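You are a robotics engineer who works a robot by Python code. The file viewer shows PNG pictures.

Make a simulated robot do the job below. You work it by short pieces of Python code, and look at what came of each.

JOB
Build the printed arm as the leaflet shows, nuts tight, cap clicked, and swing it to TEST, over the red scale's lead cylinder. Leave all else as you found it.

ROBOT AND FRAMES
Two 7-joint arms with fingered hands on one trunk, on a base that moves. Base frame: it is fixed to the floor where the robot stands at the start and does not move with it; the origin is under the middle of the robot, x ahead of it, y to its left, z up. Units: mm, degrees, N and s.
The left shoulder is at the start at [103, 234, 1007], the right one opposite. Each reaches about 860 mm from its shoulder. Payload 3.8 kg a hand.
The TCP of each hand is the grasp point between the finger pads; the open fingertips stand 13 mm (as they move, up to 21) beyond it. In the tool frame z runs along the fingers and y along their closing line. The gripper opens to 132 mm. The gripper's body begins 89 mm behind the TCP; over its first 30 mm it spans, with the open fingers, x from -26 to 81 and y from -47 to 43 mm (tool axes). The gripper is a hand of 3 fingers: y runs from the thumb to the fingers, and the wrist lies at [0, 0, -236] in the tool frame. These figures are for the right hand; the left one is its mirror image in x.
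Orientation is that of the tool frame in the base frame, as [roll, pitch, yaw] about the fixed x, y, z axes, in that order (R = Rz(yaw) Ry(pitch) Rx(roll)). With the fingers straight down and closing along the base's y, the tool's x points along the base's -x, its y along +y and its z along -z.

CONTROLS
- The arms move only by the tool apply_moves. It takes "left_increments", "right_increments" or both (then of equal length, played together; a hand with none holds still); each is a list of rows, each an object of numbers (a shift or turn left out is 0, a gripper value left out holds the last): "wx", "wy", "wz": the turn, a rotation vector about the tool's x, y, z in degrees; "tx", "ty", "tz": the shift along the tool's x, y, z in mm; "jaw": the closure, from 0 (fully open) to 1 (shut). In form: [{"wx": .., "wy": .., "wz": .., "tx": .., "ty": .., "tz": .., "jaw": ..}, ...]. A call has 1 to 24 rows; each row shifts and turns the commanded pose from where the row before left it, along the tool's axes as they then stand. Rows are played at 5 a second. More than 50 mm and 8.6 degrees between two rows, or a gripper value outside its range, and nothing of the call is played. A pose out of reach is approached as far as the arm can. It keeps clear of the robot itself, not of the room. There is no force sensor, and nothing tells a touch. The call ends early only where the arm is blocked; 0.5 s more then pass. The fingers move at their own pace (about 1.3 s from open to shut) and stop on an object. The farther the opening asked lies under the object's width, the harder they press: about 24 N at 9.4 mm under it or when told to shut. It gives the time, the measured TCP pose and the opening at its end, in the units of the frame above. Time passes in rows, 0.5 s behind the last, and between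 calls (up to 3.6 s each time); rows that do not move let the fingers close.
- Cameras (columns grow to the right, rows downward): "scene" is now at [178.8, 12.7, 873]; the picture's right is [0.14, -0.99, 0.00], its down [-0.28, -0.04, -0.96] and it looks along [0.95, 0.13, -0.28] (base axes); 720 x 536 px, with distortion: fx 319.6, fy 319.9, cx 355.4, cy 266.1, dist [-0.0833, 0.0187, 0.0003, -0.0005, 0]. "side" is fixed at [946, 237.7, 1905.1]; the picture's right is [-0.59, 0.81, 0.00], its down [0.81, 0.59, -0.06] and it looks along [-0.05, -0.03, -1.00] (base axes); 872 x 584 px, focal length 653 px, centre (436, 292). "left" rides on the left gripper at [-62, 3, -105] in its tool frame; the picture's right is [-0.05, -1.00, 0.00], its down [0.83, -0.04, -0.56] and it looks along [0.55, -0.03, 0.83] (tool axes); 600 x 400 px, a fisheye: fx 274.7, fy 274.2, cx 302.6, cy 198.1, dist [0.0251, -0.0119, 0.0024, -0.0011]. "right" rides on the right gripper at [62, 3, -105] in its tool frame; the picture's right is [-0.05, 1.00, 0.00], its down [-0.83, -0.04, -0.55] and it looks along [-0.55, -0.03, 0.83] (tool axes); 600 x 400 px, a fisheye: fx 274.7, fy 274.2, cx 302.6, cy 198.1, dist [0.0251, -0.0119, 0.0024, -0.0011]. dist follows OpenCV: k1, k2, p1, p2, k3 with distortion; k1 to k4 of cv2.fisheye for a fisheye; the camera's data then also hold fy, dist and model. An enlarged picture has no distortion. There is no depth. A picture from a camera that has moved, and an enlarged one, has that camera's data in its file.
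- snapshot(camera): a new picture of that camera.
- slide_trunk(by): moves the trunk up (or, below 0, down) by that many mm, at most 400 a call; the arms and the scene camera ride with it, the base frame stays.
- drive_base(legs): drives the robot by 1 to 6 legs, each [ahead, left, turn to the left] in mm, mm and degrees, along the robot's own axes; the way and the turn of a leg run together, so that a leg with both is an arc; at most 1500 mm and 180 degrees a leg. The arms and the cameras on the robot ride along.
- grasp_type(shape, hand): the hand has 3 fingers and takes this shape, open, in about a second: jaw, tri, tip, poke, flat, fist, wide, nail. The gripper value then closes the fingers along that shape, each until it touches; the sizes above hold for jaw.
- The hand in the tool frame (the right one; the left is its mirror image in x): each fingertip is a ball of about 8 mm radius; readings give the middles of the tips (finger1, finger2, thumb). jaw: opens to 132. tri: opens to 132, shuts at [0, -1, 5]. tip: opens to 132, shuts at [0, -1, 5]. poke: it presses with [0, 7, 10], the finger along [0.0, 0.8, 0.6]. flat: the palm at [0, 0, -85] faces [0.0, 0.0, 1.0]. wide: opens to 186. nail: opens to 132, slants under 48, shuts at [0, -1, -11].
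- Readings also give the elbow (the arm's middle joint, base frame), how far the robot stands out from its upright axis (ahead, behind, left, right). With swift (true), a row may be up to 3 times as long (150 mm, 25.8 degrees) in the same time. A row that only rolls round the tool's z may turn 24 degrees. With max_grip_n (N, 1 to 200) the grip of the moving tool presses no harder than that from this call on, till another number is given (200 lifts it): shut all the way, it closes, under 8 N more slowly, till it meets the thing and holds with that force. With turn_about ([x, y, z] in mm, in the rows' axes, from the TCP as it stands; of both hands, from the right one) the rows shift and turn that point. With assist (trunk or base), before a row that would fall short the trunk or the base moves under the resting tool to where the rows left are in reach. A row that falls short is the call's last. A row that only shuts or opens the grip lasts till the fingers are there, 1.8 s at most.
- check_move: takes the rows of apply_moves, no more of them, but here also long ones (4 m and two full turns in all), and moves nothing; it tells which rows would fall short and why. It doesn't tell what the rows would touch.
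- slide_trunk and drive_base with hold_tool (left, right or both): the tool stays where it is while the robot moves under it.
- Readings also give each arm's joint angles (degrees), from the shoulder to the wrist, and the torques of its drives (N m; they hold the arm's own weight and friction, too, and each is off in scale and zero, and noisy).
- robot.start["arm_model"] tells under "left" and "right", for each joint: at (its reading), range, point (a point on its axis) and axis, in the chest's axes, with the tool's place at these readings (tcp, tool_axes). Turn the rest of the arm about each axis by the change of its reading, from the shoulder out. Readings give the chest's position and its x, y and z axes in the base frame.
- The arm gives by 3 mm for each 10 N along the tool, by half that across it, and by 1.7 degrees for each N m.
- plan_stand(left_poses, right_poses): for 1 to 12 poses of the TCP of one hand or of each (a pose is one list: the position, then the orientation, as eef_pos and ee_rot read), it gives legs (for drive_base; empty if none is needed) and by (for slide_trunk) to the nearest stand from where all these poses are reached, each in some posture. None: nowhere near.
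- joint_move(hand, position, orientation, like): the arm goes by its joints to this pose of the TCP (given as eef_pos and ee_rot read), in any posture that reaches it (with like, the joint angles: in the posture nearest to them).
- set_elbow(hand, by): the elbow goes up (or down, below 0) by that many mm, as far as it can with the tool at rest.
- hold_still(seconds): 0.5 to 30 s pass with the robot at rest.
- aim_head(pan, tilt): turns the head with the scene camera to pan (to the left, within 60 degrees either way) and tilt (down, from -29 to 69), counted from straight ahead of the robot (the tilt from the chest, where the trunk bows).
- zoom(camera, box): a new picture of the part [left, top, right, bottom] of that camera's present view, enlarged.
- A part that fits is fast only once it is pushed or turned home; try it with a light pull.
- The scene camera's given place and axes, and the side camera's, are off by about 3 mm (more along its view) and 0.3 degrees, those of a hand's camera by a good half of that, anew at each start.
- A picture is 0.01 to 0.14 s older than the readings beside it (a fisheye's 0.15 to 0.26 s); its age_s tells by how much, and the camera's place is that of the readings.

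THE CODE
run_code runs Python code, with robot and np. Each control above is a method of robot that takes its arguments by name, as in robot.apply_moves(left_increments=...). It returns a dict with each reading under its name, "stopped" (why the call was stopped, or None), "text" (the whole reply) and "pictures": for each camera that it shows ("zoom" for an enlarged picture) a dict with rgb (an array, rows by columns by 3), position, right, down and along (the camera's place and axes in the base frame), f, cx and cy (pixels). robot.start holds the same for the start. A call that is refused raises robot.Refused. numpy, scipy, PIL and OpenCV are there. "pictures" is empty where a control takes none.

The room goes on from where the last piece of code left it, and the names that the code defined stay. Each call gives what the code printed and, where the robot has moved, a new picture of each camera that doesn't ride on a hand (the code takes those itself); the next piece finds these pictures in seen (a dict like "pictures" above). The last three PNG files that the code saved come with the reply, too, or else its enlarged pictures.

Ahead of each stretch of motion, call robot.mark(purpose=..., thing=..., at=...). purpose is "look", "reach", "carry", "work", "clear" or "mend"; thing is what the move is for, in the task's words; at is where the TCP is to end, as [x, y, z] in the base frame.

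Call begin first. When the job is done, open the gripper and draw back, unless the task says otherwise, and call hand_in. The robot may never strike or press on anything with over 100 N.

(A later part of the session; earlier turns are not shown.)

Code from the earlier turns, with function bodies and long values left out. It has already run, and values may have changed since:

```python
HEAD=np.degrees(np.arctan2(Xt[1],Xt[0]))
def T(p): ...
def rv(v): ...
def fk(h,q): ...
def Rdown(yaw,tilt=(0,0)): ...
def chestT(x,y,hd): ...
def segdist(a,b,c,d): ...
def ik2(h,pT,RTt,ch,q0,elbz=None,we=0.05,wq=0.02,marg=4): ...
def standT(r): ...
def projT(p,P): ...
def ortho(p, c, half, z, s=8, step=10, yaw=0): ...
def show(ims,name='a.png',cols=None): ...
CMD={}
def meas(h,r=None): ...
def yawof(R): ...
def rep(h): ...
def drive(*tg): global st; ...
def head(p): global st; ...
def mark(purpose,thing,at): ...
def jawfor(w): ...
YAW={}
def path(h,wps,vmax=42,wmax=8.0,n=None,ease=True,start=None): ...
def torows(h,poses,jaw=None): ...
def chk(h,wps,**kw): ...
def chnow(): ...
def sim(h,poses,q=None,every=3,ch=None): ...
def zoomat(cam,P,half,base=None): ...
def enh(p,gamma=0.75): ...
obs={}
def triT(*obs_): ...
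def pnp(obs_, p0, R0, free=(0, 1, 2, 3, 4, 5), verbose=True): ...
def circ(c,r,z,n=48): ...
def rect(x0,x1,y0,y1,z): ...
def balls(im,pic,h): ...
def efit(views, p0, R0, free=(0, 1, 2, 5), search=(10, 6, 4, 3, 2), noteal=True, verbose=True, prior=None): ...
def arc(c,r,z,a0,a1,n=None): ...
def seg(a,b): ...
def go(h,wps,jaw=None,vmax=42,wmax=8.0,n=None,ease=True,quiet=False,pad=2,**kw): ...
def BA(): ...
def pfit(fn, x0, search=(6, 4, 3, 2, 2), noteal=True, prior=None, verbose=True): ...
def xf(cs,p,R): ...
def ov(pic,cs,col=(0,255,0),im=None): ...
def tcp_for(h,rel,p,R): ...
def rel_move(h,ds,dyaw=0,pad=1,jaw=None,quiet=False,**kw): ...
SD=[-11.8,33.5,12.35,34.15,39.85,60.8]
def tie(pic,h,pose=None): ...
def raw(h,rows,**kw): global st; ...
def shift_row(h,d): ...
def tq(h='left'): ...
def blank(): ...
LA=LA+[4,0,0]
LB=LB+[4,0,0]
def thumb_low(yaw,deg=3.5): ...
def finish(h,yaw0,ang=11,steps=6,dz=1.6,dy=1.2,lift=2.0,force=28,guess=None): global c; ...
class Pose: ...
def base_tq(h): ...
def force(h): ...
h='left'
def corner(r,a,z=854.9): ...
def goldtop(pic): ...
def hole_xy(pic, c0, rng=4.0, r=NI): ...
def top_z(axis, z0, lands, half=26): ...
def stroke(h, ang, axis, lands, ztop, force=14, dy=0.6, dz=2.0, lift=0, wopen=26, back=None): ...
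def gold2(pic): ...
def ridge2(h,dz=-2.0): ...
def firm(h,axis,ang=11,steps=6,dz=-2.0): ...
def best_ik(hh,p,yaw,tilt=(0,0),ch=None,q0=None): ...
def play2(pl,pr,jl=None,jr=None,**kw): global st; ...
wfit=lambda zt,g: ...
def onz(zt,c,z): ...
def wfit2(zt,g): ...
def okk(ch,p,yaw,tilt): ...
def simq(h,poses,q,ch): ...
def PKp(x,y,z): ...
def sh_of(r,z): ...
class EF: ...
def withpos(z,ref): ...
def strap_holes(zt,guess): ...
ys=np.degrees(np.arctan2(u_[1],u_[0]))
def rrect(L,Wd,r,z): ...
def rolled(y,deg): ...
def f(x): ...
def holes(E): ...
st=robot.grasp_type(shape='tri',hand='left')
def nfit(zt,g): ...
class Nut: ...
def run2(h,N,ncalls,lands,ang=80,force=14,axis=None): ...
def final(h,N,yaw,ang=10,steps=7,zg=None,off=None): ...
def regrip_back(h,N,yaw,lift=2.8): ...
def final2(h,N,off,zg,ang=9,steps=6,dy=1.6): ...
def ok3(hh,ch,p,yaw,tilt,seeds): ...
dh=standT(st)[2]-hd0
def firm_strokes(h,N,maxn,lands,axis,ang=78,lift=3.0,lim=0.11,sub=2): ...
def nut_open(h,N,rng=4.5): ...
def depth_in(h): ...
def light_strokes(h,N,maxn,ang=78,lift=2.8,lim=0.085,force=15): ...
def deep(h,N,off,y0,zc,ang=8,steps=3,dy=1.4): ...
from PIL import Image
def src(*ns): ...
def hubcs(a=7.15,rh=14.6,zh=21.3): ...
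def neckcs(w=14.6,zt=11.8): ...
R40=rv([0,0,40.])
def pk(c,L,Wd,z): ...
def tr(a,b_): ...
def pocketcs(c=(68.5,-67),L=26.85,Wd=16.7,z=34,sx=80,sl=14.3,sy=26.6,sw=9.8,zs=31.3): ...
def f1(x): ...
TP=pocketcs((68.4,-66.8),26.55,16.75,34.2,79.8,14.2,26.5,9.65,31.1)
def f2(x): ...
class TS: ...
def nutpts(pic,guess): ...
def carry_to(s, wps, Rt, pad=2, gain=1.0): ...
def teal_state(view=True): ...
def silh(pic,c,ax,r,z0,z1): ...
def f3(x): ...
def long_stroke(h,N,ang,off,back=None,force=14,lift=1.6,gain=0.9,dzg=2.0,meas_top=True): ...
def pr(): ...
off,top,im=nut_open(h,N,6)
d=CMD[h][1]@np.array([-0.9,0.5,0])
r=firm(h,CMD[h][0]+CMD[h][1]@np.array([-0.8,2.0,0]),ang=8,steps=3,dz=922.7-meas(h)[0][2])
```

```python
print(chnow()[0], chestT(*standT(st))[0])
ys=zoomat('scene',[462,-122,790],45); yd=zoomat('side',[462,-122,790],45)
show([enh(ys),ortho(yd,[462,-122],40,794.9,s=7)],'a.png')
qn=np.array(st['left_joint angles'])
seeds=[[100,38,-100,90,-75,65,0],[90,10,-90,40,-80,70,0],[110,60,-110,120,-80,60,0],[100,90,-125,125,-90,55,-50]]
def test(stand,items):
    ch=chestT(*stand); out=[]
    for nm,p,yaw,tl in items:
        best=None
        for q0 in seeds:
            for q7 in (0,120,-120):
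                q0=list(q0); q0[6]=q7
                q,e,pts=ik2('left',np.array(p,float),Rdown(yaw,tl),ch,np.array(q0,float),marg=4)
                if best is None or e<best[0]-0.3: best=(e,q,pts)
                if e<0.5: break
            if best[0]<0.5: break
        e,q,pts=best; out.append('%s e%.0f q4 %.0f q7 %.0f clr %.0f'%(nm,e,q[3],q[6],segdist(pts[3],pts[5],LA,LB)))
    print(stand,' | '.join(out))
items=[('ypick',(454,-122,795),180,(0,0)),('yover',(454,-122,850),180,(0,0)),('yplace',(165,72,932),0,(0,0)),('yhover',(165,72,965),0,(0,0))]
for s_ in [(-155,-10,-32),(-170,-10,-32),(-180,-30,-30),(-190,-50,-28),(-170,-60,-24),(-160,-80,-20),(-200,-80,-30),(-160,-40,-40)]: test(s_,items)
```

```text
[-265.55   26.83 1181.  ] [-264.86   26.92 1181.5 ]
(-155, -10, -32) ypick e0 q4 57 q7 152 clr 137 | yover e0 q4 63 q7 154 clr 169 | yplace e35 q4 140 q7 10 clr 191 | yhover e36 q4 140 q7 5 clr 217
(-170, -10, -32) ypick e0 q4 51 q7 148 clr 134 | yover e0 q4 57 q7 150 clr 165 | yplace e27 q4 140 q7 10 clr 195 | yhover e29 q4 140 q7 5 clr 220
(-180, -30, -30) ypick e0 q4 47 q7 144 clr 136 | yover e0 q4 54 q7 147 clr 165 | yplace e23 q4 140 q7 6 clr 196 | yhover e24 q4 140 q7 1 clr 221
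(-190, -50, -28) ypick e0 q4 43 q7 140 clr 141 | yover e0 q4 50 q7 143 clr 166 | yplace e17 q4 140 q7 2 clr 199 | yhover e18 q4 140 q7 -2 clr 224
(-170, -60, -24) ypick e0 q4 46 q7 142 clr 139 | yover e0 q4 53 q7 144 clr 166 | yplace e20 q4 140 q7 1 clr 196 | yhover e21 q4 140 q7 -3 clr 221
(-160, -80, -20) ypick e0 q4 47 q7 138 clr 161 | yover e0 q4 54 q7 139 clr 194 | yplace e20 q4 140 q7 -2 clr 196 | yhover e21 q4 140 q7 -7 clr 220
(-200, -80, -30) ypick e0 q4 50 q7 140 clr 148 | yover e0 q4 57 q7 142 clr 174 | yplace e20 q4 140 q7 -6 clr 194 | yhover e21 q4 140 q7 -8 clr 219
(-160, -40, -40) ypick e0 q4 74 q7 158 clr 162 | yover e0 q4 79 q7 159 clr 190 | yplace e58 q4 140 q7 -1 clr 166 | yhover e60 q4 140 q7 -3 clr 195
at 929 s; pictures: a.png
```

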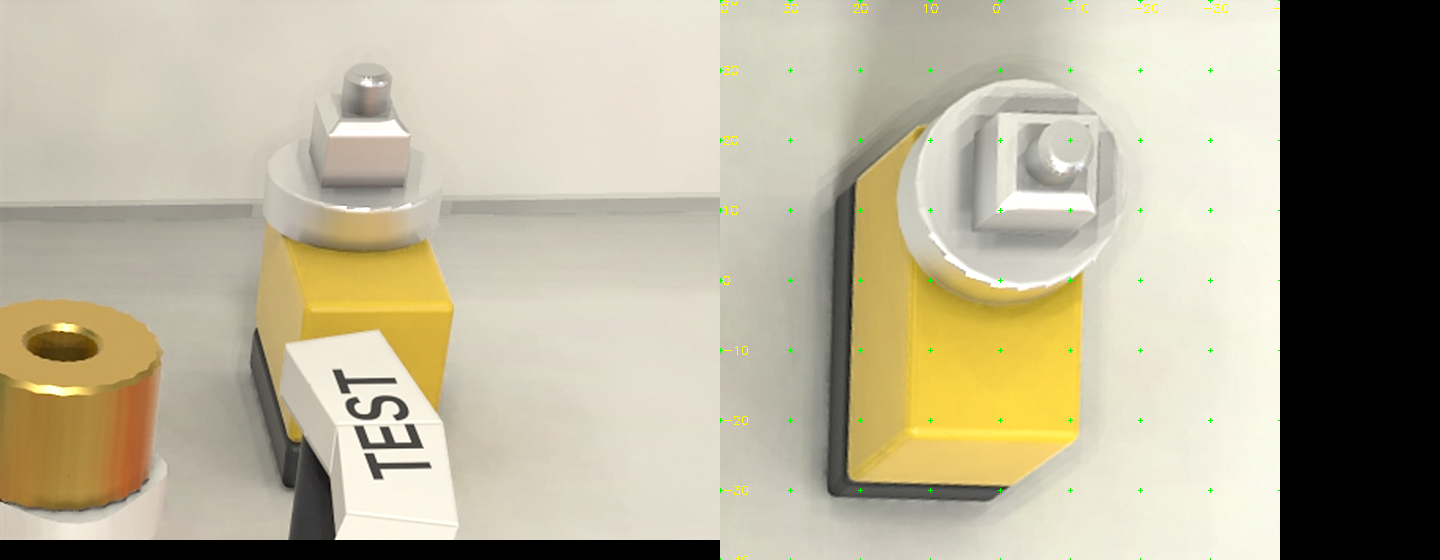

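```python
def wd(q4):
    q=qn.copy(); q[3]=q4; pts=fk('left',q)[2]; return np.linalg.norm(pts[5]-pts[1])
print([(a,round(wd(a))) for a in (5,15,25,35,130,135,138,141,144)]); sh0=fk('left',qn)[2][1]; print(sh0, fk('left',qn)[2].round(0))
tg={'ypick':(454,-122,795),'yplace':(165,72,932),'yhov':(165,72,965),'f1':(52,485,868),'f2':(52,541,868),'f2up':(52,541,960),'fA':(146,46,1035),'fB':(146,99,1035),'fBin':(146,99,955),'cap':(465,-36,775),'capon':(146,72,965)}
res=[]
for X in range(-260,-170,10):
    for Y in range(-120,41,10):
        for hd in range(-40,1,2):
            cp,cR=chestT(X,Y,hd); s=cp+cR@sh0; D={k:np.linalg.norm(np.array(v)+[0,0,236]-s) for k,v in tg.items()}
            hc=np.array([X,Y,0])+rv([0,0,hd])@np.array([150,0,0]); hdist=np.hypot(146-hc[0],46-hc[1])
            m=min(wd(22)-D['ypick'],min(D['yplace'],D['yhov'])-wd(139)) if 0 else None
            res.append((X,Y,hd,D,hdist))
Dmax,Dmin=wd(20),wd(140); print(Dmax,Dmin)
sc_=[(min(Dmax-r[3]['ypick'],min(r[3]['yplace'],r[3]['yhov'],r[3]['fB'],r[3]['fBin'])-Dmin,Dmax-r[3]['f2']),r) for r in res]
sc_.sort(key=lambda t:-t[0])
for m,r in sc_[:12]: print(round(m),r[:3],{k:round(v) for k,v in r[3].items()},round(r[4]))
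blank()
```

```text
[(5, 622), (15, 622), (25, 618), (35, 609), (130, 316), (135, 293), (138, 278), (141, 264), (144, 249)]
[ 40.25 236.05  22.04] [[ 20. 174.   0.]
 [ 40. 236.  22.]
 [130. 266.  44.]
 [349. 307.  89.]
 [411. 230.  79.]
 [486.  45.  45.]
 [493.  45. -10.]]
620.7897982749437 268.57866944040995
-6 (-250, -120, -28) {'ypick': 626, 'yplace': 282, 'yhov': 281, 'f1': 452, 'f2': 503, 'f2up': 494, 'fA': 273, 'fB': 273, 'fBin': 263, 'cap': 620, 'capon': 262} 354
-6 (-260, -120, -30) {'ypick': 627, 'yplace': 285, 'yhov': 284, 'f1': 458, 'f2': 509, 'f2up': 500, 'fA': 276, 'fB': 276, 'fBin': 266, 'cap': 622, 'capon': 265} 366
-8 (-250, -110, -28) {'ypick': 629, 'yplace': 283, 'yhov': 281, 'f1': 443, 'f2': 494, 'f2up': 485, 'fA': 274, 'fB': 272, 'fBin': 262, 'cap': 622, 'capon': 262} 347
-8 (-260, -120, -32) {'ypick': 620, 'yplace': 279, 'yhov': 277, 'f1': 460, 'f2': 511, 'f2up': 503, 'fA': 269, 'fB': 270, 'fBin': 260, 'cap': 615, 'capon': 258} 371
-9 (-220, -120, -20) {'ypick': 630, 'yplace': 282, 'yhov': 280, 'f1': 436, 'f2': 487, 'f2up': 478, 'fA': 274, 'fB': 270, 'fBin': 260, 'cap': 622, 'capon': 261} 313
-9 (-260, -110, -32) {'ypick': 623, 'yplace': 279, 'yhov': 277, 'f1': 451, 'f2': 502, 'f2up': 493, 'fA': 270, 'fB': 269, 'fBin': 259, 'cap': 617, 'capon': 258} 365
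-9 (-240, -120, -26) {'ypick': 624, 'yplace': 279, 'yhov': 278, 'f1': 447, 'f2': 498, 'f2up': 489, 'fA': 271, 'fB': 269, 'fBin': 259, 'cap': 618, 'capon': 259} 342
-9 (-260, -110, -30) {'ypick': 630, 'yplace': 286, 'yhov': 284, 'f1': 449, 'f2': 500, 'f2up': 491, 'fA': 277, 'fB': 275, 'fBin': 266, 'cap': 624, 'capon': 265} 360
-10 (-240, -110, -26) {'ypick': 628, 'yplace': 280, 'yhov': 278, 'f1': 438, 'f2': 489, 'f2up': 480, 'fA': 272, 'fB': 269, 'fBin': 259, 'cap': 620, 'capon': 259} 335
-10 (-260, -100, -32) {'ypick': 626, 'yplace': 279, 'yhov': 278, 'f1': 442, 'f2': 493, 'f2up': 484, 'fA': 271, 'fB': 269, 'fBin': 259, 'cap': 619, 'capon': 259} 359
-10 (-230, -120, -22) {'ypick': 631, 'yplace': 284, 'yhov': 282, 'f1': 441, 'f2': 492, 'f2up': 483, 'fA': 276, 'fB': 273, 'fBin': 263, 'cap': 624, 'capon': 263} 325
-10 (-260, -90, -32) {'ypick': 629, 'yplace': 280, 'yhov': 278, 'f1': 433, 'f2': 484, 'f2up': 474, 'fA': 273, 'fB': 268, 'fBin': 258, 'cap': 621, 'capon': 259} 352
at 929 s; pictures: a.png
```

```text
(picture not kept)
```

```python
items=[('ypick',(454,-122,795),180,(-2,-8)),('yover',(450,-122,870),180,(-2,-8)),('yplace',(165,72,932),0,(2,8)),('f1',(52,485,880),0,(2.5,0)),('f2',(52,541,880),180,(-2.5,0)),('f2up',(52,541,970),0,(2.5,0)),('fA',(146,46,1035),90,(0,2.5)),('fBin',(146,99,942),90,(0,2.5)),('fAin',(146,46,942),90,(0,2.5))]
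for s_ in [(-252,-95,-27),(-255,-110,-27),(-245,-110,-25),(-260,-120,-28)]: test(s_,items)
print(T([0,0,0]),HEAD)
p0=robot.start['pictures']['scene']; Image.fromarray(np.asarray(p0['rgb'])).save('a.png')
```

```text
(-252, -95, -27) ypick e0 q4 37 q7 132 clr 165 | yover e0 q4 50 q7 138 clr 189 | yplace e0 q4 129 q7 -17 clr 195 | f1 e0 q4 108 q7 -102 clr 323 | f2 e0 q4 89 q7 59 clr 333 | f2up e0 q4 97 q7 -135 clr 366 | fA e0 q4 135 q7 80 clr 304 | fBin e0 q4 138 q7 74 clr 223 | fAin e0 q4 137 q7 84 clr 237
(-255, -110, -27) ypick e0 q4 39 q7 132 clr 167 | yover e0 q4 51 q7 137 clr 192 | yplace e0 q4 128 q7 -20 clr 195 | f1 e0 q4 104 q7 -105 clr 323 | f2 e0 q4 84 q7 57 clr 333 | f2up e0 q4 93 q7 -131 clr 366 | fA e0 q4 135 q7 77 clr 304 | fBin e0 q4 137 q7 71 clr 223 | fAin e0 q4 137 q7 81 clr 237
(-245, -110, -25) ypick e0 q4 40 q7 133 clr 165 | yover e0 q4 52 q7 138 clr 190 | yplace e0 q4 129 q7 -19 clr 195 | f1 e0 q4 105 q7 -103 clr 323 | f2 e0 q4 85 q7 59 clr 333 | f2up e0 q4 94 q7 -128 clr 366 | fA e0 q4 136 q7 78 clr 304 | fBin e0 q4 138 q7 72 clr 223 | fAin e0 q4 137 q7 82 clr 237
(-260, -120, -28) ypick e0 q4 41 q7 132 clr 169 | yover e0 q4 53 q7 137 clr 194 | yplace e0 q4 128 q7 -22 clr 195 | f1 e0 q4 101 q7 -108 clr 323 | f2 e0 q4 80 q7 55 clr 333 | f2up e0 q4 89 q7 -131 clr 366 | fA e0 q4 135 q7 75 clr 304 | fBin e0 q4 137 q7 68 clr 223 | fAin e0 q4 137 q7 78 clr 237
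[-161.7  -640.55    0.  ] -57.71108355822252
at 929 s; pictures: a.png
```

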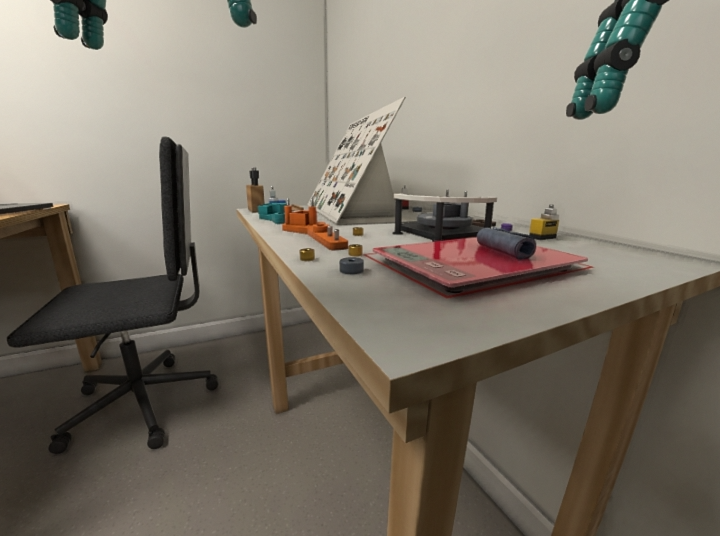

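```python
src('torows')
mark('clear','nut for the teal forearm',CMD[h][0]+[0,0,45])
raw(h,[dict(jaw=jawfor(28),tz=-1.0),dict(tz=-6.0,jaw=jawfor(34)),dict(tz=-16.0,wz=-20.0),dict(tz=-20.0,wz=-22.0,jaw=jawfor(44))],max_grip_n=200)
mark('reach','yellow servo',[454,-122,795])
h0=standT(st)[2]; drive((-255,-108,-27)); dh=standT(st)[2]-h0
YAW['left']+=dh; YAW['right']+=dh; rep(h); print(YAW)
head([215,0,880])
ys=zoomat('scene',[462,-122,790],45); tp1=zoomat('scene',[175,55,905],70); tp2=zoomat('side',[175,55,905],75); obs['teal_nut']=(tp1,tp2)
show([enh(ys),enh(tp1)],'a.png'); show([enh(tp2)],'b.png')
```

```text
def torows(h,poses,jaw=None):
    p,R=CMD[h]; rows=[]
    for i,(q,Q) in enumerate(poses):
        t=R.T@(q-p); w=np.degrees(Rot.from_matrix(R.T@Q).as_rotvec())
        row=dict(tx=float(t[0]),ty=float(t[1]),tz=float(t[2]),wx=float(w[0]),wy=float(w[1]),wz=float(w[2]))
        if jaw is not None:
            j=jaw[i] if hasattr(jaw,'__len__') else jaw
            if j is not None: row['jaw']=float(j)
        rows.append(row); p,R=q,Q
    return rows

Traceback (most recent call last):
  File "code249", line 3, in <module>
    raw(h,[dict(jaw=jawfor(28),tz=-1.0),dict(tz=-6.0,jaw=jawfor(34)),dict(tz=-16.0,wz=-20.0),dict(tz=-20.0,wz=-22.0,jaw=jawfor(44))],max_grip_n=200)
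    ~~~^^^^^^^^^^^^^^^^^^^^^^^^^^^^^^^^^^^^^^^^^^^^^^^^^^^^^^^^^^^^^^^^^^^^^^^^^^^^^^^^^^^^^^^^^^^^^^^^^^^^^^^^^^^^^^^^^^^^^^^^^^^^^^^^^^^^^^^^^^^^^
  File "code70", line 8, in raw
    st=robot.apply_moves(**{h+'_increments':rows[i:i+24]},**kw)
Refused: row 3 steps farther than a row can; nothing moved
at 929 s; pictures: scene, side
```

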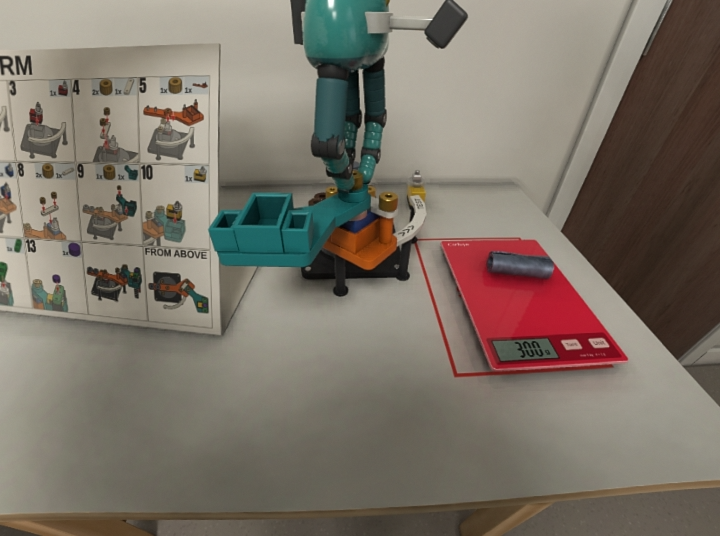

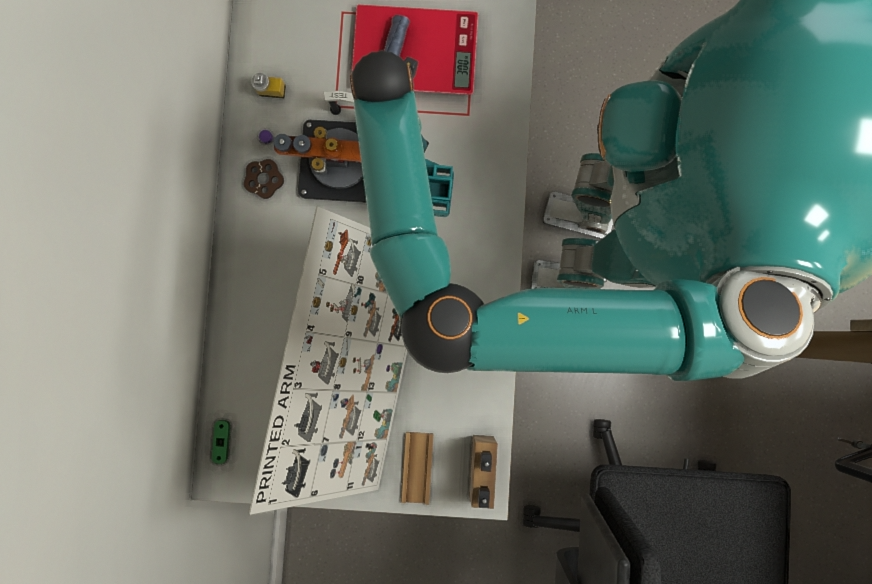

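```python
mark('clear','nut for the teal forearm',CMD[h][0]+[0,0,45])
raw(h,[dict(jaw=jawfor(28),tz=-1.0),dict(tz=-6.0,jaw=jawfor(34)),dict(tz=-16.0,wz=-8.0),dict(tz=-20.0,wz=-8.0,jaw=jawfor(44))],max_grip_n=200)
mark('reach','yellow servo',[454,-122,795])
h0=standT(st)[2]; drive((-255,-108,-27)); dh=standT(st)[2]-h0
YAW['left']+=dh; YAW['right']+=dh; rep(h); print(YAW)
head([215,0,880])
ys=zoomat('scene',[462,-122,790],45); tp1=zoomat('scene',[175,55,905],70); tp2=zoomat('side',[175,55,905],75); obs['teal_nut']=(tp1,tp2)
show([enh(ys),enh(tp1)],'a.png'); show([enh(tp2)],'b.png')
```

```text
stand [-260.24 -111.14  -28.49] None , tilt: [6.0, 39.8]
left p [ 178.9 -298.3  965.3] yaw -116.2 zax [ 0. -0. -1.] err [0. 0. 0.] [0. 0. 0.] w 43.4 t 932.6 stopped None
   q [101.2, 39.3, -85.0, 89.0, -80.6, 80.4, -108.8] elb [ 186.   -1. 1245.] tips [[-11.5, 30.3, 4.7], [12.4, 30.6, 4.7], [-0.6, -31.6, 3.2]]
{'left': np.float64(-116.60000000000001), 'right': np.float64(-28.400000000000006)}
head [45.9, 29.3]
at 934 s; pictures: scene, side, a.png, b.png
```

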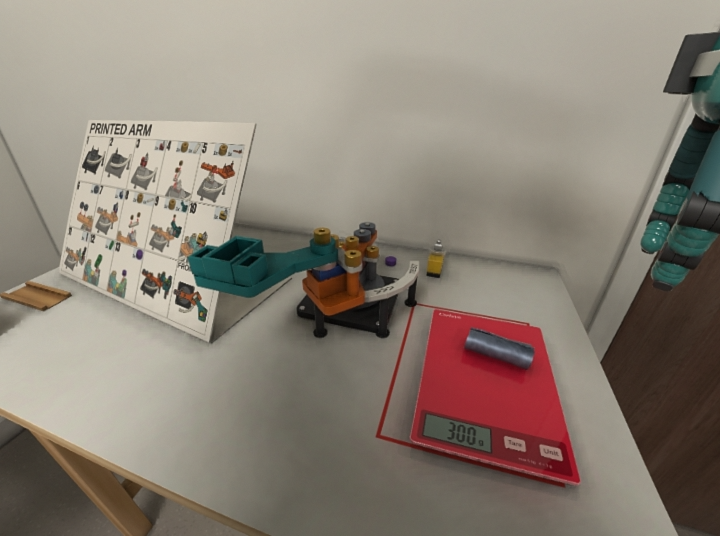

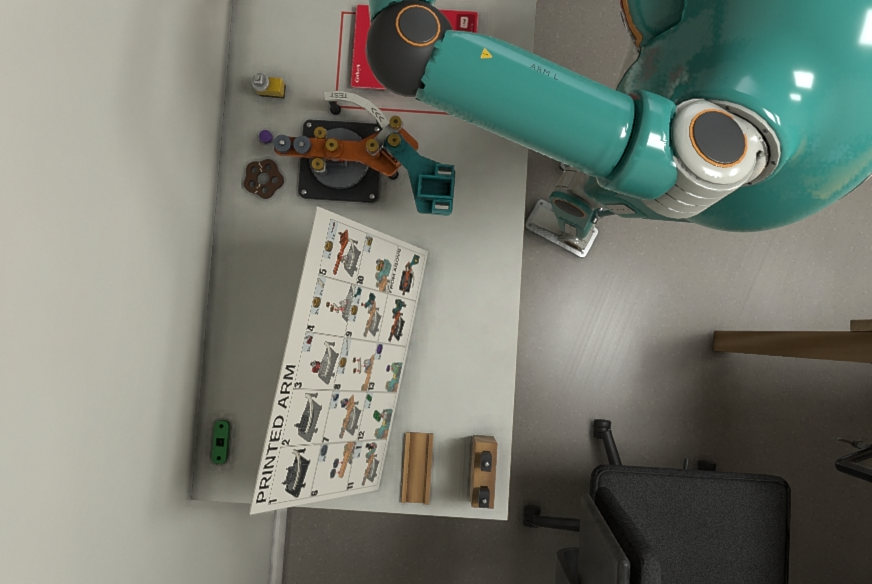

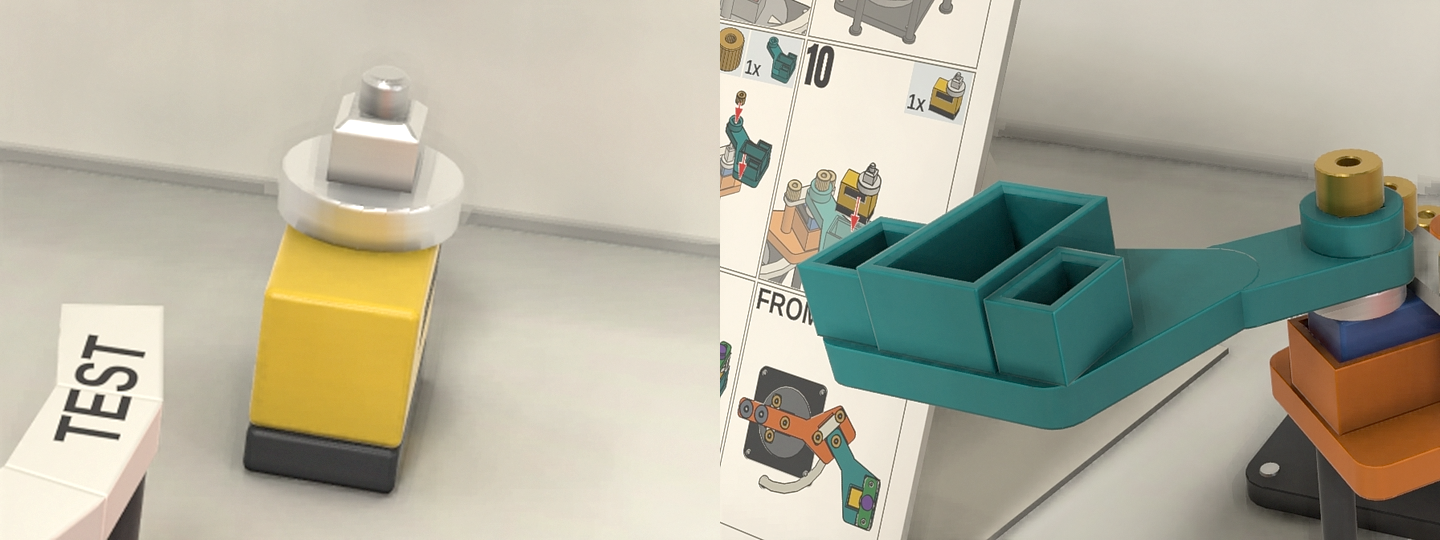

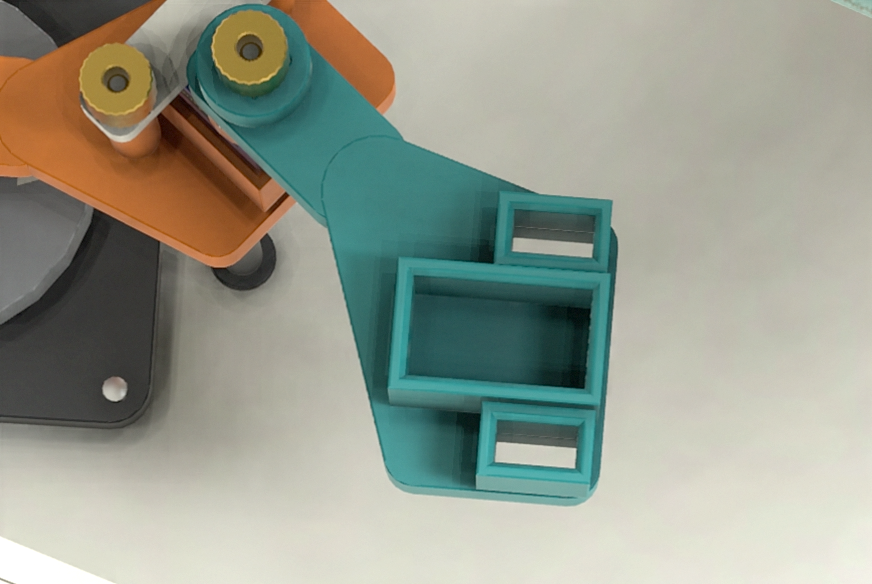

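```python
ob=[(tp1,TP[0][0],(281,181)),(tp1,TP[0][3],(387,196)),(tp1,TP[0][2],(259,287)),(tp1,TP[0][1],(137,266)),(tp1,TP[1][2],(336,311)),(tp1,TP[1][3],(406,256)),(tp1,TP[2][1],(77,263)),
    (tp2,TP[0][0],(389,387)),(tp2,TP[0][3],(398,257)),(tp2,TP[0][2],(611,273)),(tp2,TP[0][1],(602,404)),(tp2,TP[1][2],(612,199)),(tp2,TP[1][3],(499,191))]
pT,RT_=pnp(ob,np.array([226,2,888.]),rv([0,0,139.]))
pT,RT_=efit([(tp1,TP[:2]+[TP[2][:3]]),(tp2,TP)],pT,RT_,free=range(6),search=(4,3,2),noteal=False)
def servo_cs(z1=39.85,z2=51.0,z3=60.3):
    x0,x1,w,zb=SD[:4]
    return dict(top=[seg((x1,-w,zb),(x1,w,zb)),seg((16,w,zb),(x1,w,zb)),seg((16,-w,zb),(x1,-w,zb))],back=[seg((x1,w,8),(x1,w,zb-1)),seg((x1,-w,8),(x1,-w,zb-1))],disc=[circ((0,0),14.9,z1)],bot=[seg((x1,-w,0),(x1,w,0))])
YC=servo_cs()
print(triT((ys,(385,78)),(yd,projT(yd,[472.4,-121.8,821])[0])))
pY,RY=efit([(ys,YC['top']+YC['back']+YC['bot']+[arc((0,0),14.9,39.85,-130,130)]),(yd,YC['top']+YC['disc'])],[472.6,-121.8,760.7],rv([0,0,180.]),free=(0,1,2,5),search=(8,5,3,2))
allY=sum(YC.values(),[])
show([ov(tp1,xf(TP,pT,RT_)),ov(tp2,xf(TP,pT,RT_)),ov(ys,xf(allY,pY,RY)),ov(yd,xf(allY,pY,RY))],'a.png',cols=2)
print('pocket',pT+RT_@R40@[68.4,-66.8,34.2])
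```

```text
pnp [225.3    0.62 888.77] rot [  0.44   0.1  139.56] res [-1.1 -1.2  0.7  0.4 -0.2  0.1  2.  -0.7  0.2 -0.7 -1.5  0.5  2.2  0.1  1.5  1.4  2.4  0.4 -0.7 -0.6 -1.2 -0.5 -0.3  0.6  0.9  0.6]
fit [224.82   0.21 888.53] yaw 139.12 tilt [-0.11  0.43] n 914 / 979 med 0.43
(array([ 472.34, -121.61,  821.02]), array([0.17, 0.17]))
fit [ 472.56 -121.46  760.33] yaw 178.99 tilt [0. 0.] n 357 / 532 med 0.41
pocket [157.71  68.11 923.12]
at 934 s; pictures: a.png
```

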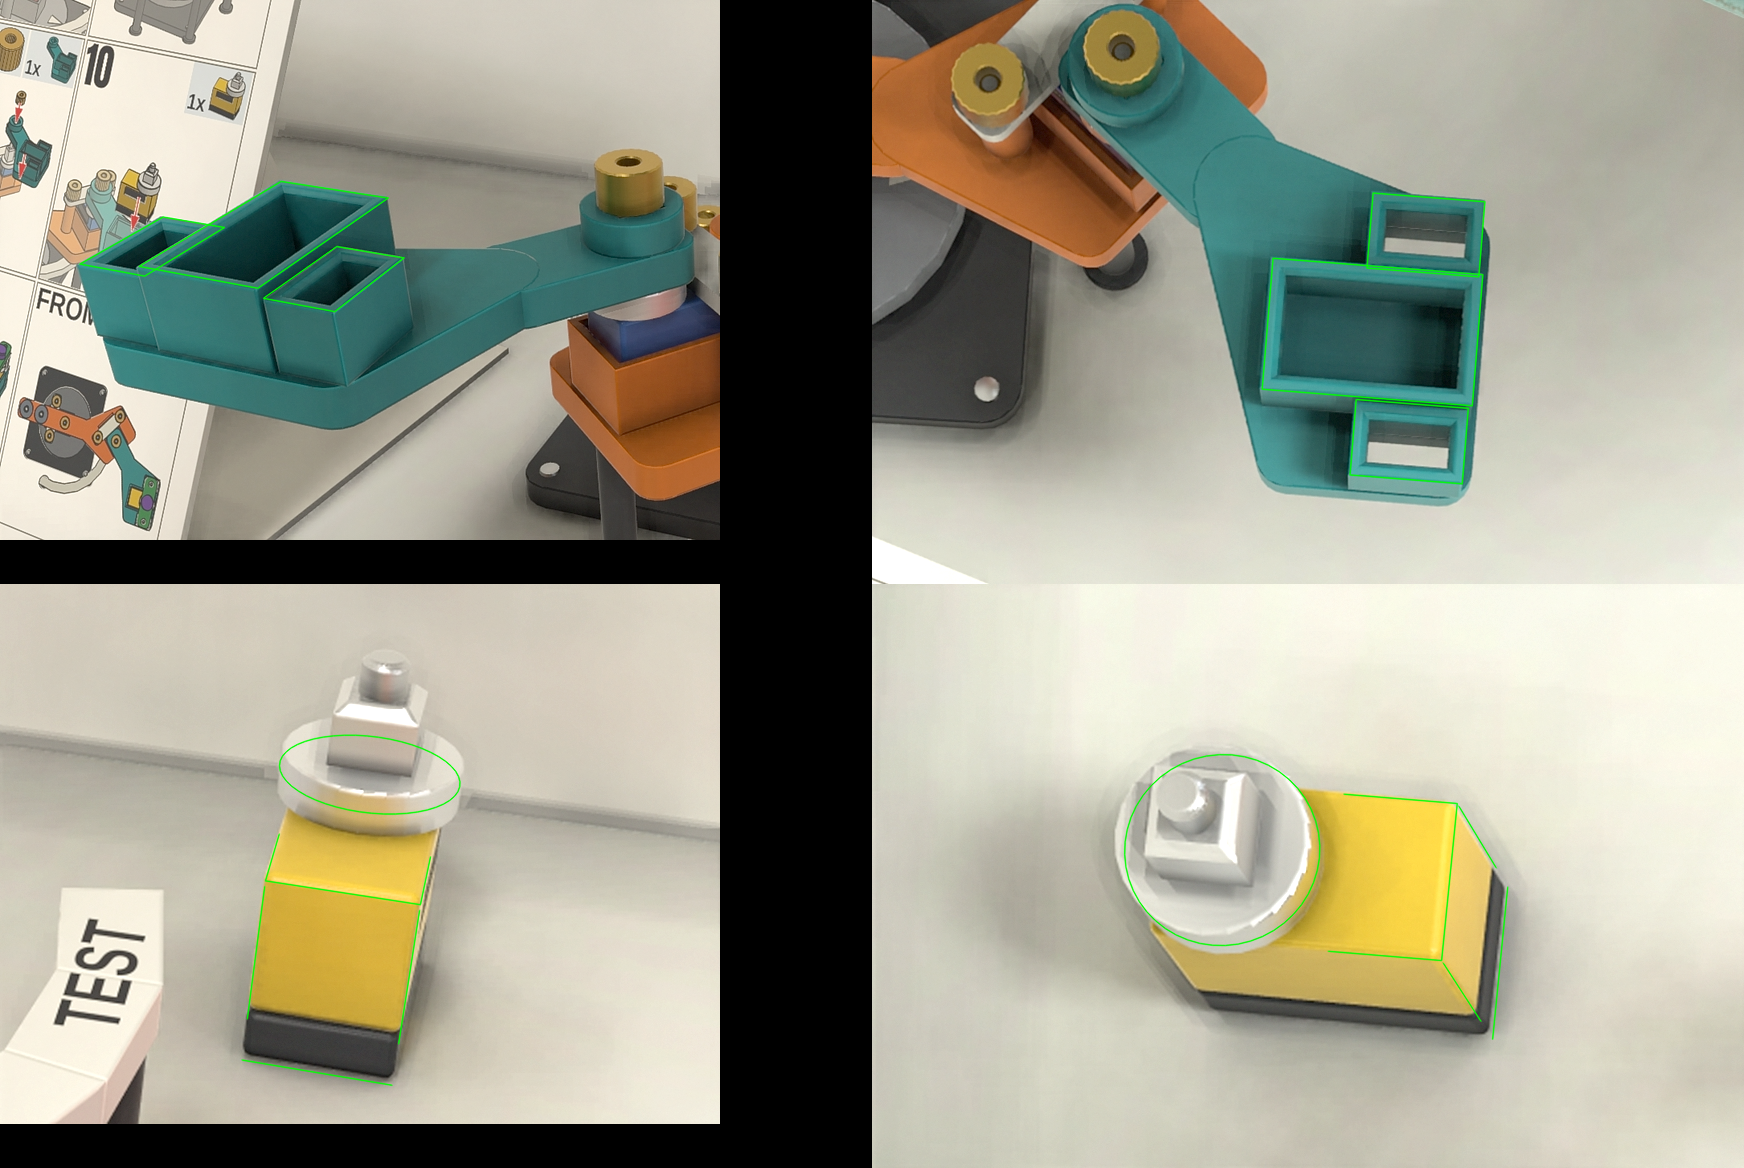

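```python
def fy(x):
    cs=[circ((0,0),x[1],x[0])]; a=x[2]
    sq=[rect(-a,a,-a,a,x[3])]; pg=[circ((0,0),x[5],x[4])]
    return [(ys,xf([arc((0,0),x[1],x[0],-140,140),seg((a,-a,x[3]),(a,a,x[3])),seg((a,-a,x[0]),(a,a,x[0])),seg((a,a,x[0]+1),(a,a,x[3]-1)),seg((a,-a,x[0]+1),(a,-a,x[3]-1)),arc((0,0),x[5],x[4],100,260)],pY,RY)),(yd,xf(cs,pY,RY))]
xy=pfit(fy,[43,15,7,52,61,3],search=(5,3,2)); YC=servo_cs(xy[0])
tlY=(-2.0,-7.0); gY=pY+RY@np.array([18.5,0,0]); gY[2]=794.6; RYh=Rdown(179,tlY); gY=gY-np.r_[(RYh[:,2]*4.5)[:2],0]; print(gY)
wps=[([260,-250,955],-30,(0,0)),([390,-160,915],110,(-1,-4)),(gY-RYh[:,2]*75,172,tlY),(gY-RYh[:,2]*42,179,tlY)]
poses,y=path(h,wps,vmax=36,wmax=20); print(len(poses)); sim(h,poses,every=4)
print(robot.check_move(left_increments=torows(h,poses))['text'])
go(h,wps,vmax=36,wmax=20,pad=3,swift=True,jaw=[jawfor(46)])
a=tie(zoomat(h,pY+[-12,0,30],48),h,CMD[h]); e=meas(h)[0]-CMD[h][0]
p,R=efit([(a,YC['top']+YC['back']+YC['disc']+YC['bot'])],pY-e,RY,free=(0,1,2,5),search=(12,8,5,3,2))
show([balls(ov(a,xf(allY[:5]+YC['disc']+YC['bot'],p,R)),a,h),ov(*fy(xy)[0])],'a.png')
```

```text
pfit [43.32 15.11  6.82 52.98 61.3   3.46] n 265 med 0.65
[ 453.51 -120.97  794.6 ]
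17
0 [ 189. -293.  965.] [ 101.   40.  -86.   88.  -80.   80. -100.] 0.0 elb [ 189.    3. 1247.] clr 284.0
4 [ 261. -249.  955.] [101.  46. -91.  82. -77.  77. -36.] 0.0 elb [ 195.   36. 1250.] clr 271.0
8 [ 333. -201.  938.] [100.  50. -97.  74. -75.  73.  28.] 0.0 elb [ 198.   60. 1248.] clr 257.0
12 [ 403. -150.  908.] [  97.   52. -103.   64.  -73.   67.   91.] 0.0 elb [ 200.   73. 1235.] clr 226.0
16 [ 448. -120.  836.] [  89.   46. -106.   49.  -69.   59.  134.] 0.0 elb [ 202.   59. 1185.] clr 180.0
every row is in reach
left fingertips at the last pose, as now bent (base frame): [[734.0, -243.0, 831.0], [747.0, -263.0, 834.0], [793.0, -221.0, 831.0]]
left p [ 447.6 -119.4  836.7] yaw 178.8 zax [ 0.12 -0.03 -0.99] err [-0.8  0.2  0.4] [ 0.3 -0.1 -0.1] w 45.5 t 938.2 stopped None
   q [89.2, 46.8, -104.5, 49.7, -70.1, 59.4, 134.6] elb [ 199.   59. 1182.] tips [[-11.5, 30.8, 5.3], [11.7, 31.4, 4.7], [-0.5, -32.3, 4.5]]
fit [ 473.82 -122.57  757.87] yaw 178.40 tilt [0. 0.] n 317 / 336 med 0.28
at 938 s; pictures: scene, side, a.png
```

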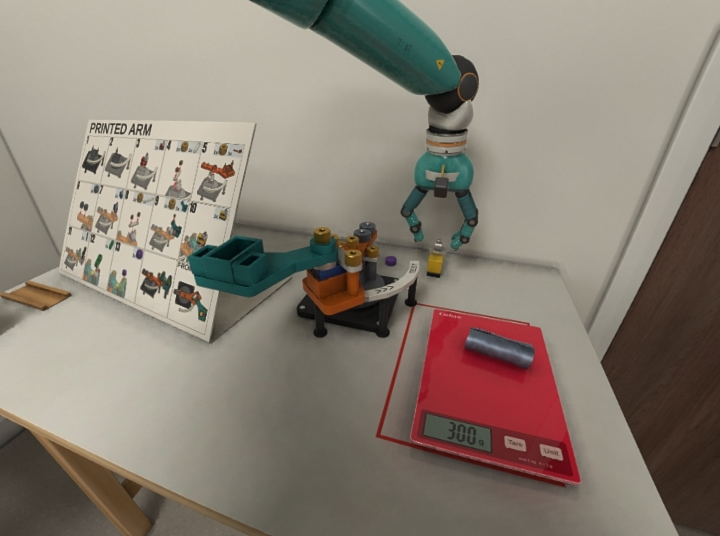

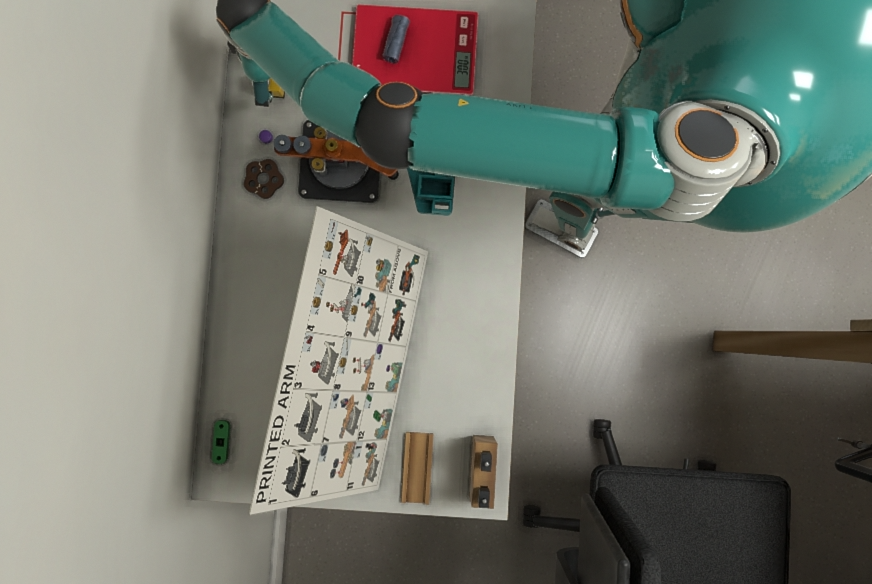

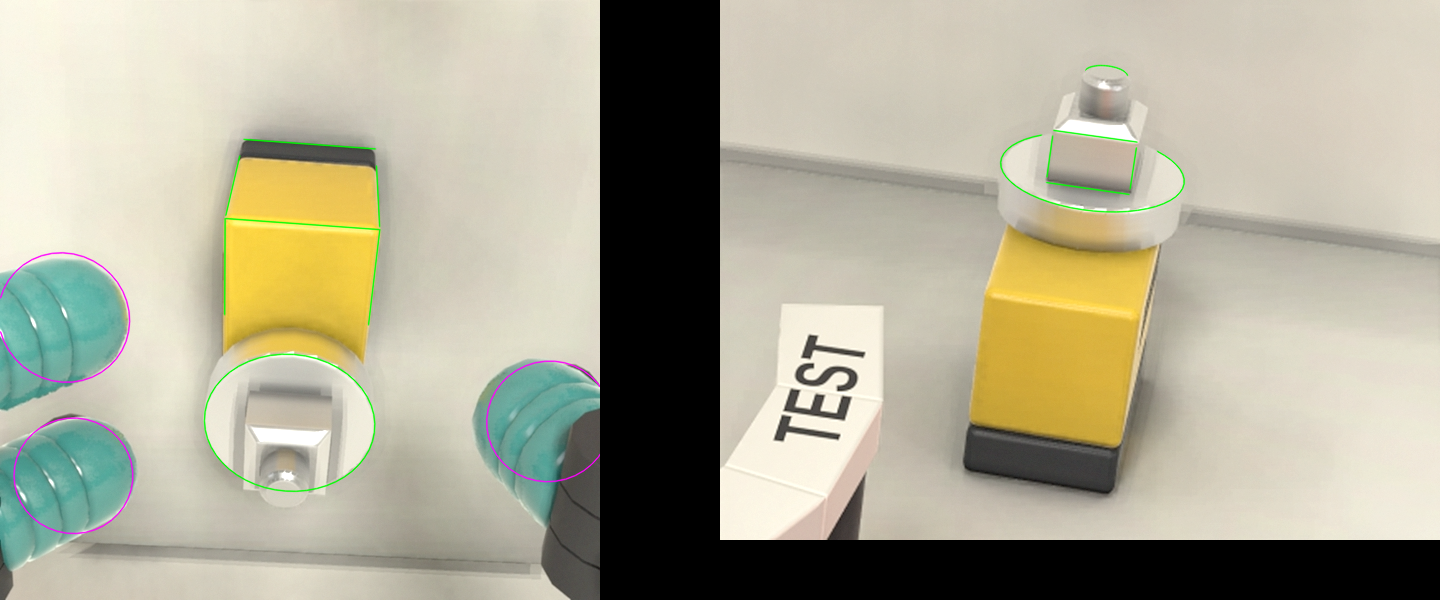

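```python
p,R=efit([(a,YC['top']+YC['back']+YC['disc']+YC['bot'])],[472.8,-122.4,760.0],R,free=(0,1,5),search=(6,4,3,2))
yw=yawof(R@Rdown(0))%360; RYh=Rdown(yw,tlY); gY=p+R@np.array([18.8,0,0]); gY[2]=794.4; gY=gY-np.r_[(RYh[:,2]*4.5)[:2],0]-RYh@np.array([0,-1.0,0]); print(gY,yw)
go(h,[(gY-RYh[:,2]*16,yw,tlY),(gY,yw,tlY)],vmax=15,pad=1,jaw=[jawfor(42)])
raw(h,[dict(jaw=1.0),dict(tz=0.0)],max_grip_n=18); rep(h)
z0=tie(zoomat(h,pY+[-12,0,30],44),h,CMD[h]); YV=[YC['top'][0]]+YC['back']+YC['disc']+YC['bot']
p0,R0=efit([(z0,YV)],p,R,free=(0,1,2,5),search=(14,9,6,4,2))
rel_move(h,[(0,0,5),(0,0,10),(-1,0,14)],pad=2)
z1=tie(zoomat(h,pY+[-12,0,59],44),h,CMD[h]); p1,R1=efit([(z1,YV)],p0+[-1,0,29],R0,free=range(6),search=(12,8,5,3,2))
show([ov(z0,xf(YV,p0,R0)),ov(z1,xf(YV,p1,R1))],'a.png')
```

```text
fit [ 473.03 -122.4   760.  ] yaw 178.48 tilt [0. 0.] n 285 / 336 med 0.62
[ 453.66 -122.74  794.43] 178.4764503168747
left p [ 453.1 -123.1  792.6] yaw 178.4 zax [ 0.12 -0.03 -0.99] err [-0.6 -0.4 -1.8] [0.2 0.1 0. ] w 41.8 t 939.7 stopped None
   q [84.0, 40.5, -103.1, 39.2, -69.0, 58.0, 129.4] elb [ 195.   36. 1147.] tips [[-12.1, 29.1, 5.0], [12.2, 28.9, 4.8], [0.7, -29.4, 4.0]]
left p [ 453.2 -122.9  792.6] yaw 178.4 zax [ 0.12 -0.03 -0.99] err [-0.4 -0.1 -1.8] [0.2 0.  0. ] w 22.0 t 941.2 stopped None
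   q [84.0, 40.6, -103.1, 39.2, -69.1, 58.0, 129.4] elb [ 196.   36. 1144.] tips [[-12.0, 18.0, 5.2], [12.3, 17.8, 5.1], [0.5, -17.7, 4.2]]
fit [ 474.25 -123.03  760.31] yaw 179.35 tilt [0. 0.] n 235 / 286 med 0.39
left p [ 452.5 -124.   824.5] yaw 178.4 zax [ 0.12 -0.03 -0.99] err [-0.1 -1.2  1.1] [0.2 0.  0. ] w 22.0 t 942.3 stopped None
   q [87.4, 43.9, -103.6, 44.8, -69.7, 59.6, 132.0] elb [ 200.   48. 1170.] tips [[-12.0, 18.0, 5.2], [12.3, 17.8, 5.1], [0.5, -17.7, 4.2]]
fit [ 473.18 -123.42  789.12] yaw 179.29 tilt [-0.11  0.83] n 231 / 286 med 0.30
at 942 s; pictures: scene, side, a.png
```

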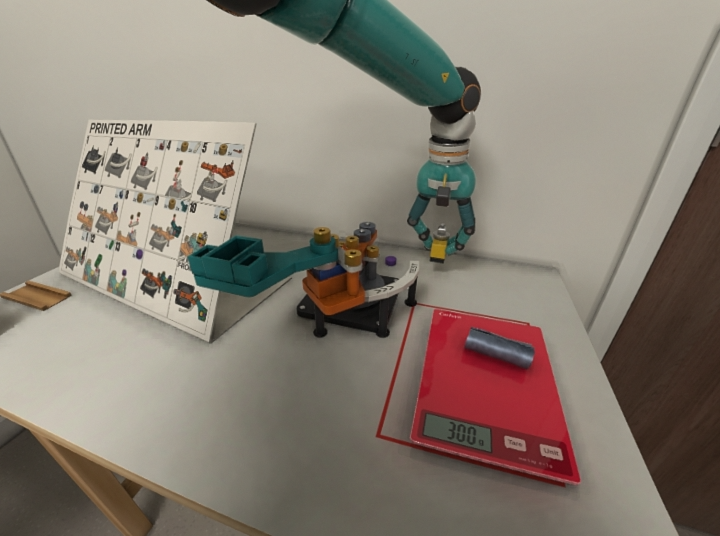

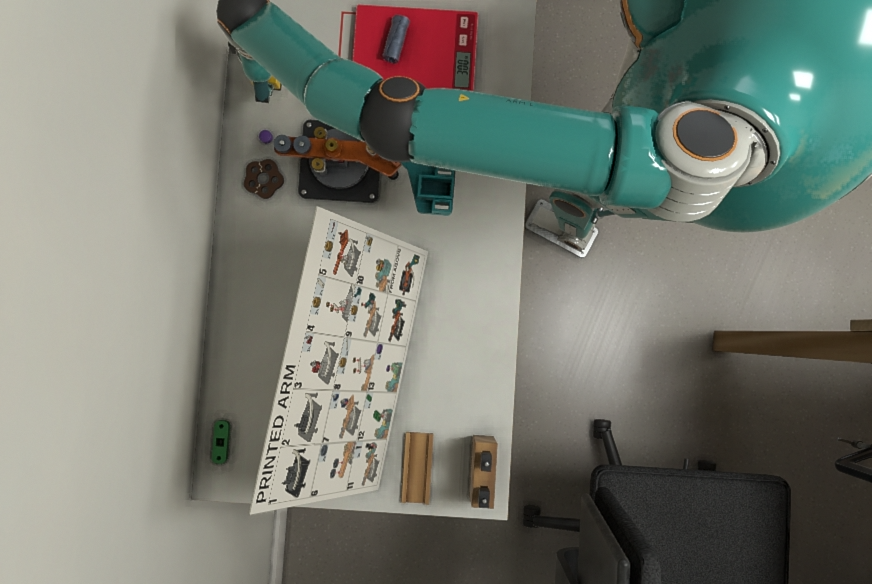

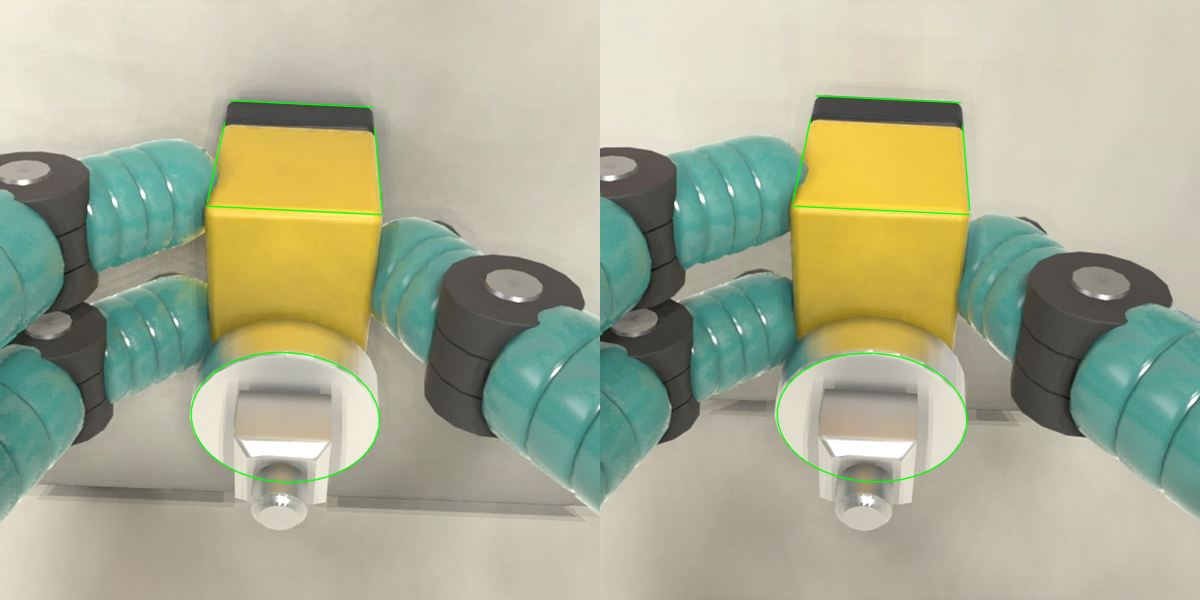

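```python
relY=(CMD[h][1].T@(p1-CMD[h][0]),CMD[h][1].T@R1); print(relY[0])
RP=RT_@R40; YT=pT+RP@np.array([79.25,-66.8,11.5]); RYt=RP@rv([0,0,180.]); print(YT,yawof(RYt@Rdown(0)))
w1=tcp_for(h,relY,YT+[0,0,31],RYt); w1=(w1[0],(w1[1]+180)%360-180,w1[2]); print(w1)
mark('carry','yellow servo',w1[0]-[0,0,29])
wps=[([435,-122,890],160,(-1,-6)),([330,-85,965],95,(3,-1)),([215,10,990],30,(3,5)),(w1[0]+[3,-4,14],w1[1]+2,w1[2]),w1]
poses=chk(h,wps,wmax=8.3); sim(h,poses,every=4)
go(h,wps,wmax=8.3,pad=3)
a=zoomat(h,YT+[22,0,35],55); b_=zoomat('scene',YT+[10,0,45],58)
pm,Rm_=meas(h); pe=pm+Rm_@relY[0]; Re=Rm_@relY[1]
show([ov(a,xf(YV,pe,Re)+xf(TP,pT,RT_)),ov(b_,xf(YV,pe,Re)+xf(TP,pT,RT_))],'a.png')
```

```text
[16.17 -0.99 36.55]
[146.69  68.23 900.5 ] -0.8750214237045995
(array([167.97,  67.62, 965.35]), np.float64(-1.721834538193093), array([1.81, 8.26]))
23 every row is in reach
left fingertips at the last pose, as now bent (base frame): [[795.0, 100.0, 959.0], [783.0, 120.0, 963.0], [758.0, 92.0, 961.0]]
0 [ 449. -123.  843.] [  89.   46. -104.   49.  -70.   61.  129.] 0.0 elb [ 201.   57. 1184.] clr 183.0
4 [ 409. -117.  922.] [  98.   56. -103.   67.  -73.   69.  106.] 0.0 elb [ 199.   95. 1244.] clr 222.0
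8 [353. -96. 956.] [ 102.   64. -102.   83.  -75.   74.   82.] 0.0 elb [ 189.  136. 1274.] clr 241.0
12 [295. -63. 976.] [104.  74. -99.  99. -75.  77.  55.] 0.0 elb [ 172.  185. 1288.] clr 248.0
16 [235. -10. 989.] [104.  86. -98. 114. -74.  79.  25.] 0.0 elb [ 140.  246. 1295.] clr 249.0
20 [184.  47. 986.] [101.  99. -97. 125. -72.  79. -11.] 0.0 elb [  96.  303. 1292.] clr 237.0
22 [168.  68. 965.] [ 99. 103. -99. 128. -75.  76. -23.] 0.0 elb [  81.  319. 1288.] clr 219.0
left p [165.6  65.  964.9] yaw -1.7 zax [-0.14  0.03 -0.99] err [-2.4 -2.6 -0.4] [0.  0.1 0.1] w 22.0 t 948.0 stopped None
   q [96.6, 102.4, -96.9, 128.6, -75.0, 76.7, -22.2] elb [  80.  314. 1287.] tips [[-12.0, 18.0, 5.2], [12.3, 17.8, 5.1], [0.5, -17.7, 4.2]]
at 948 s; pictures: scene, side, a.png
```

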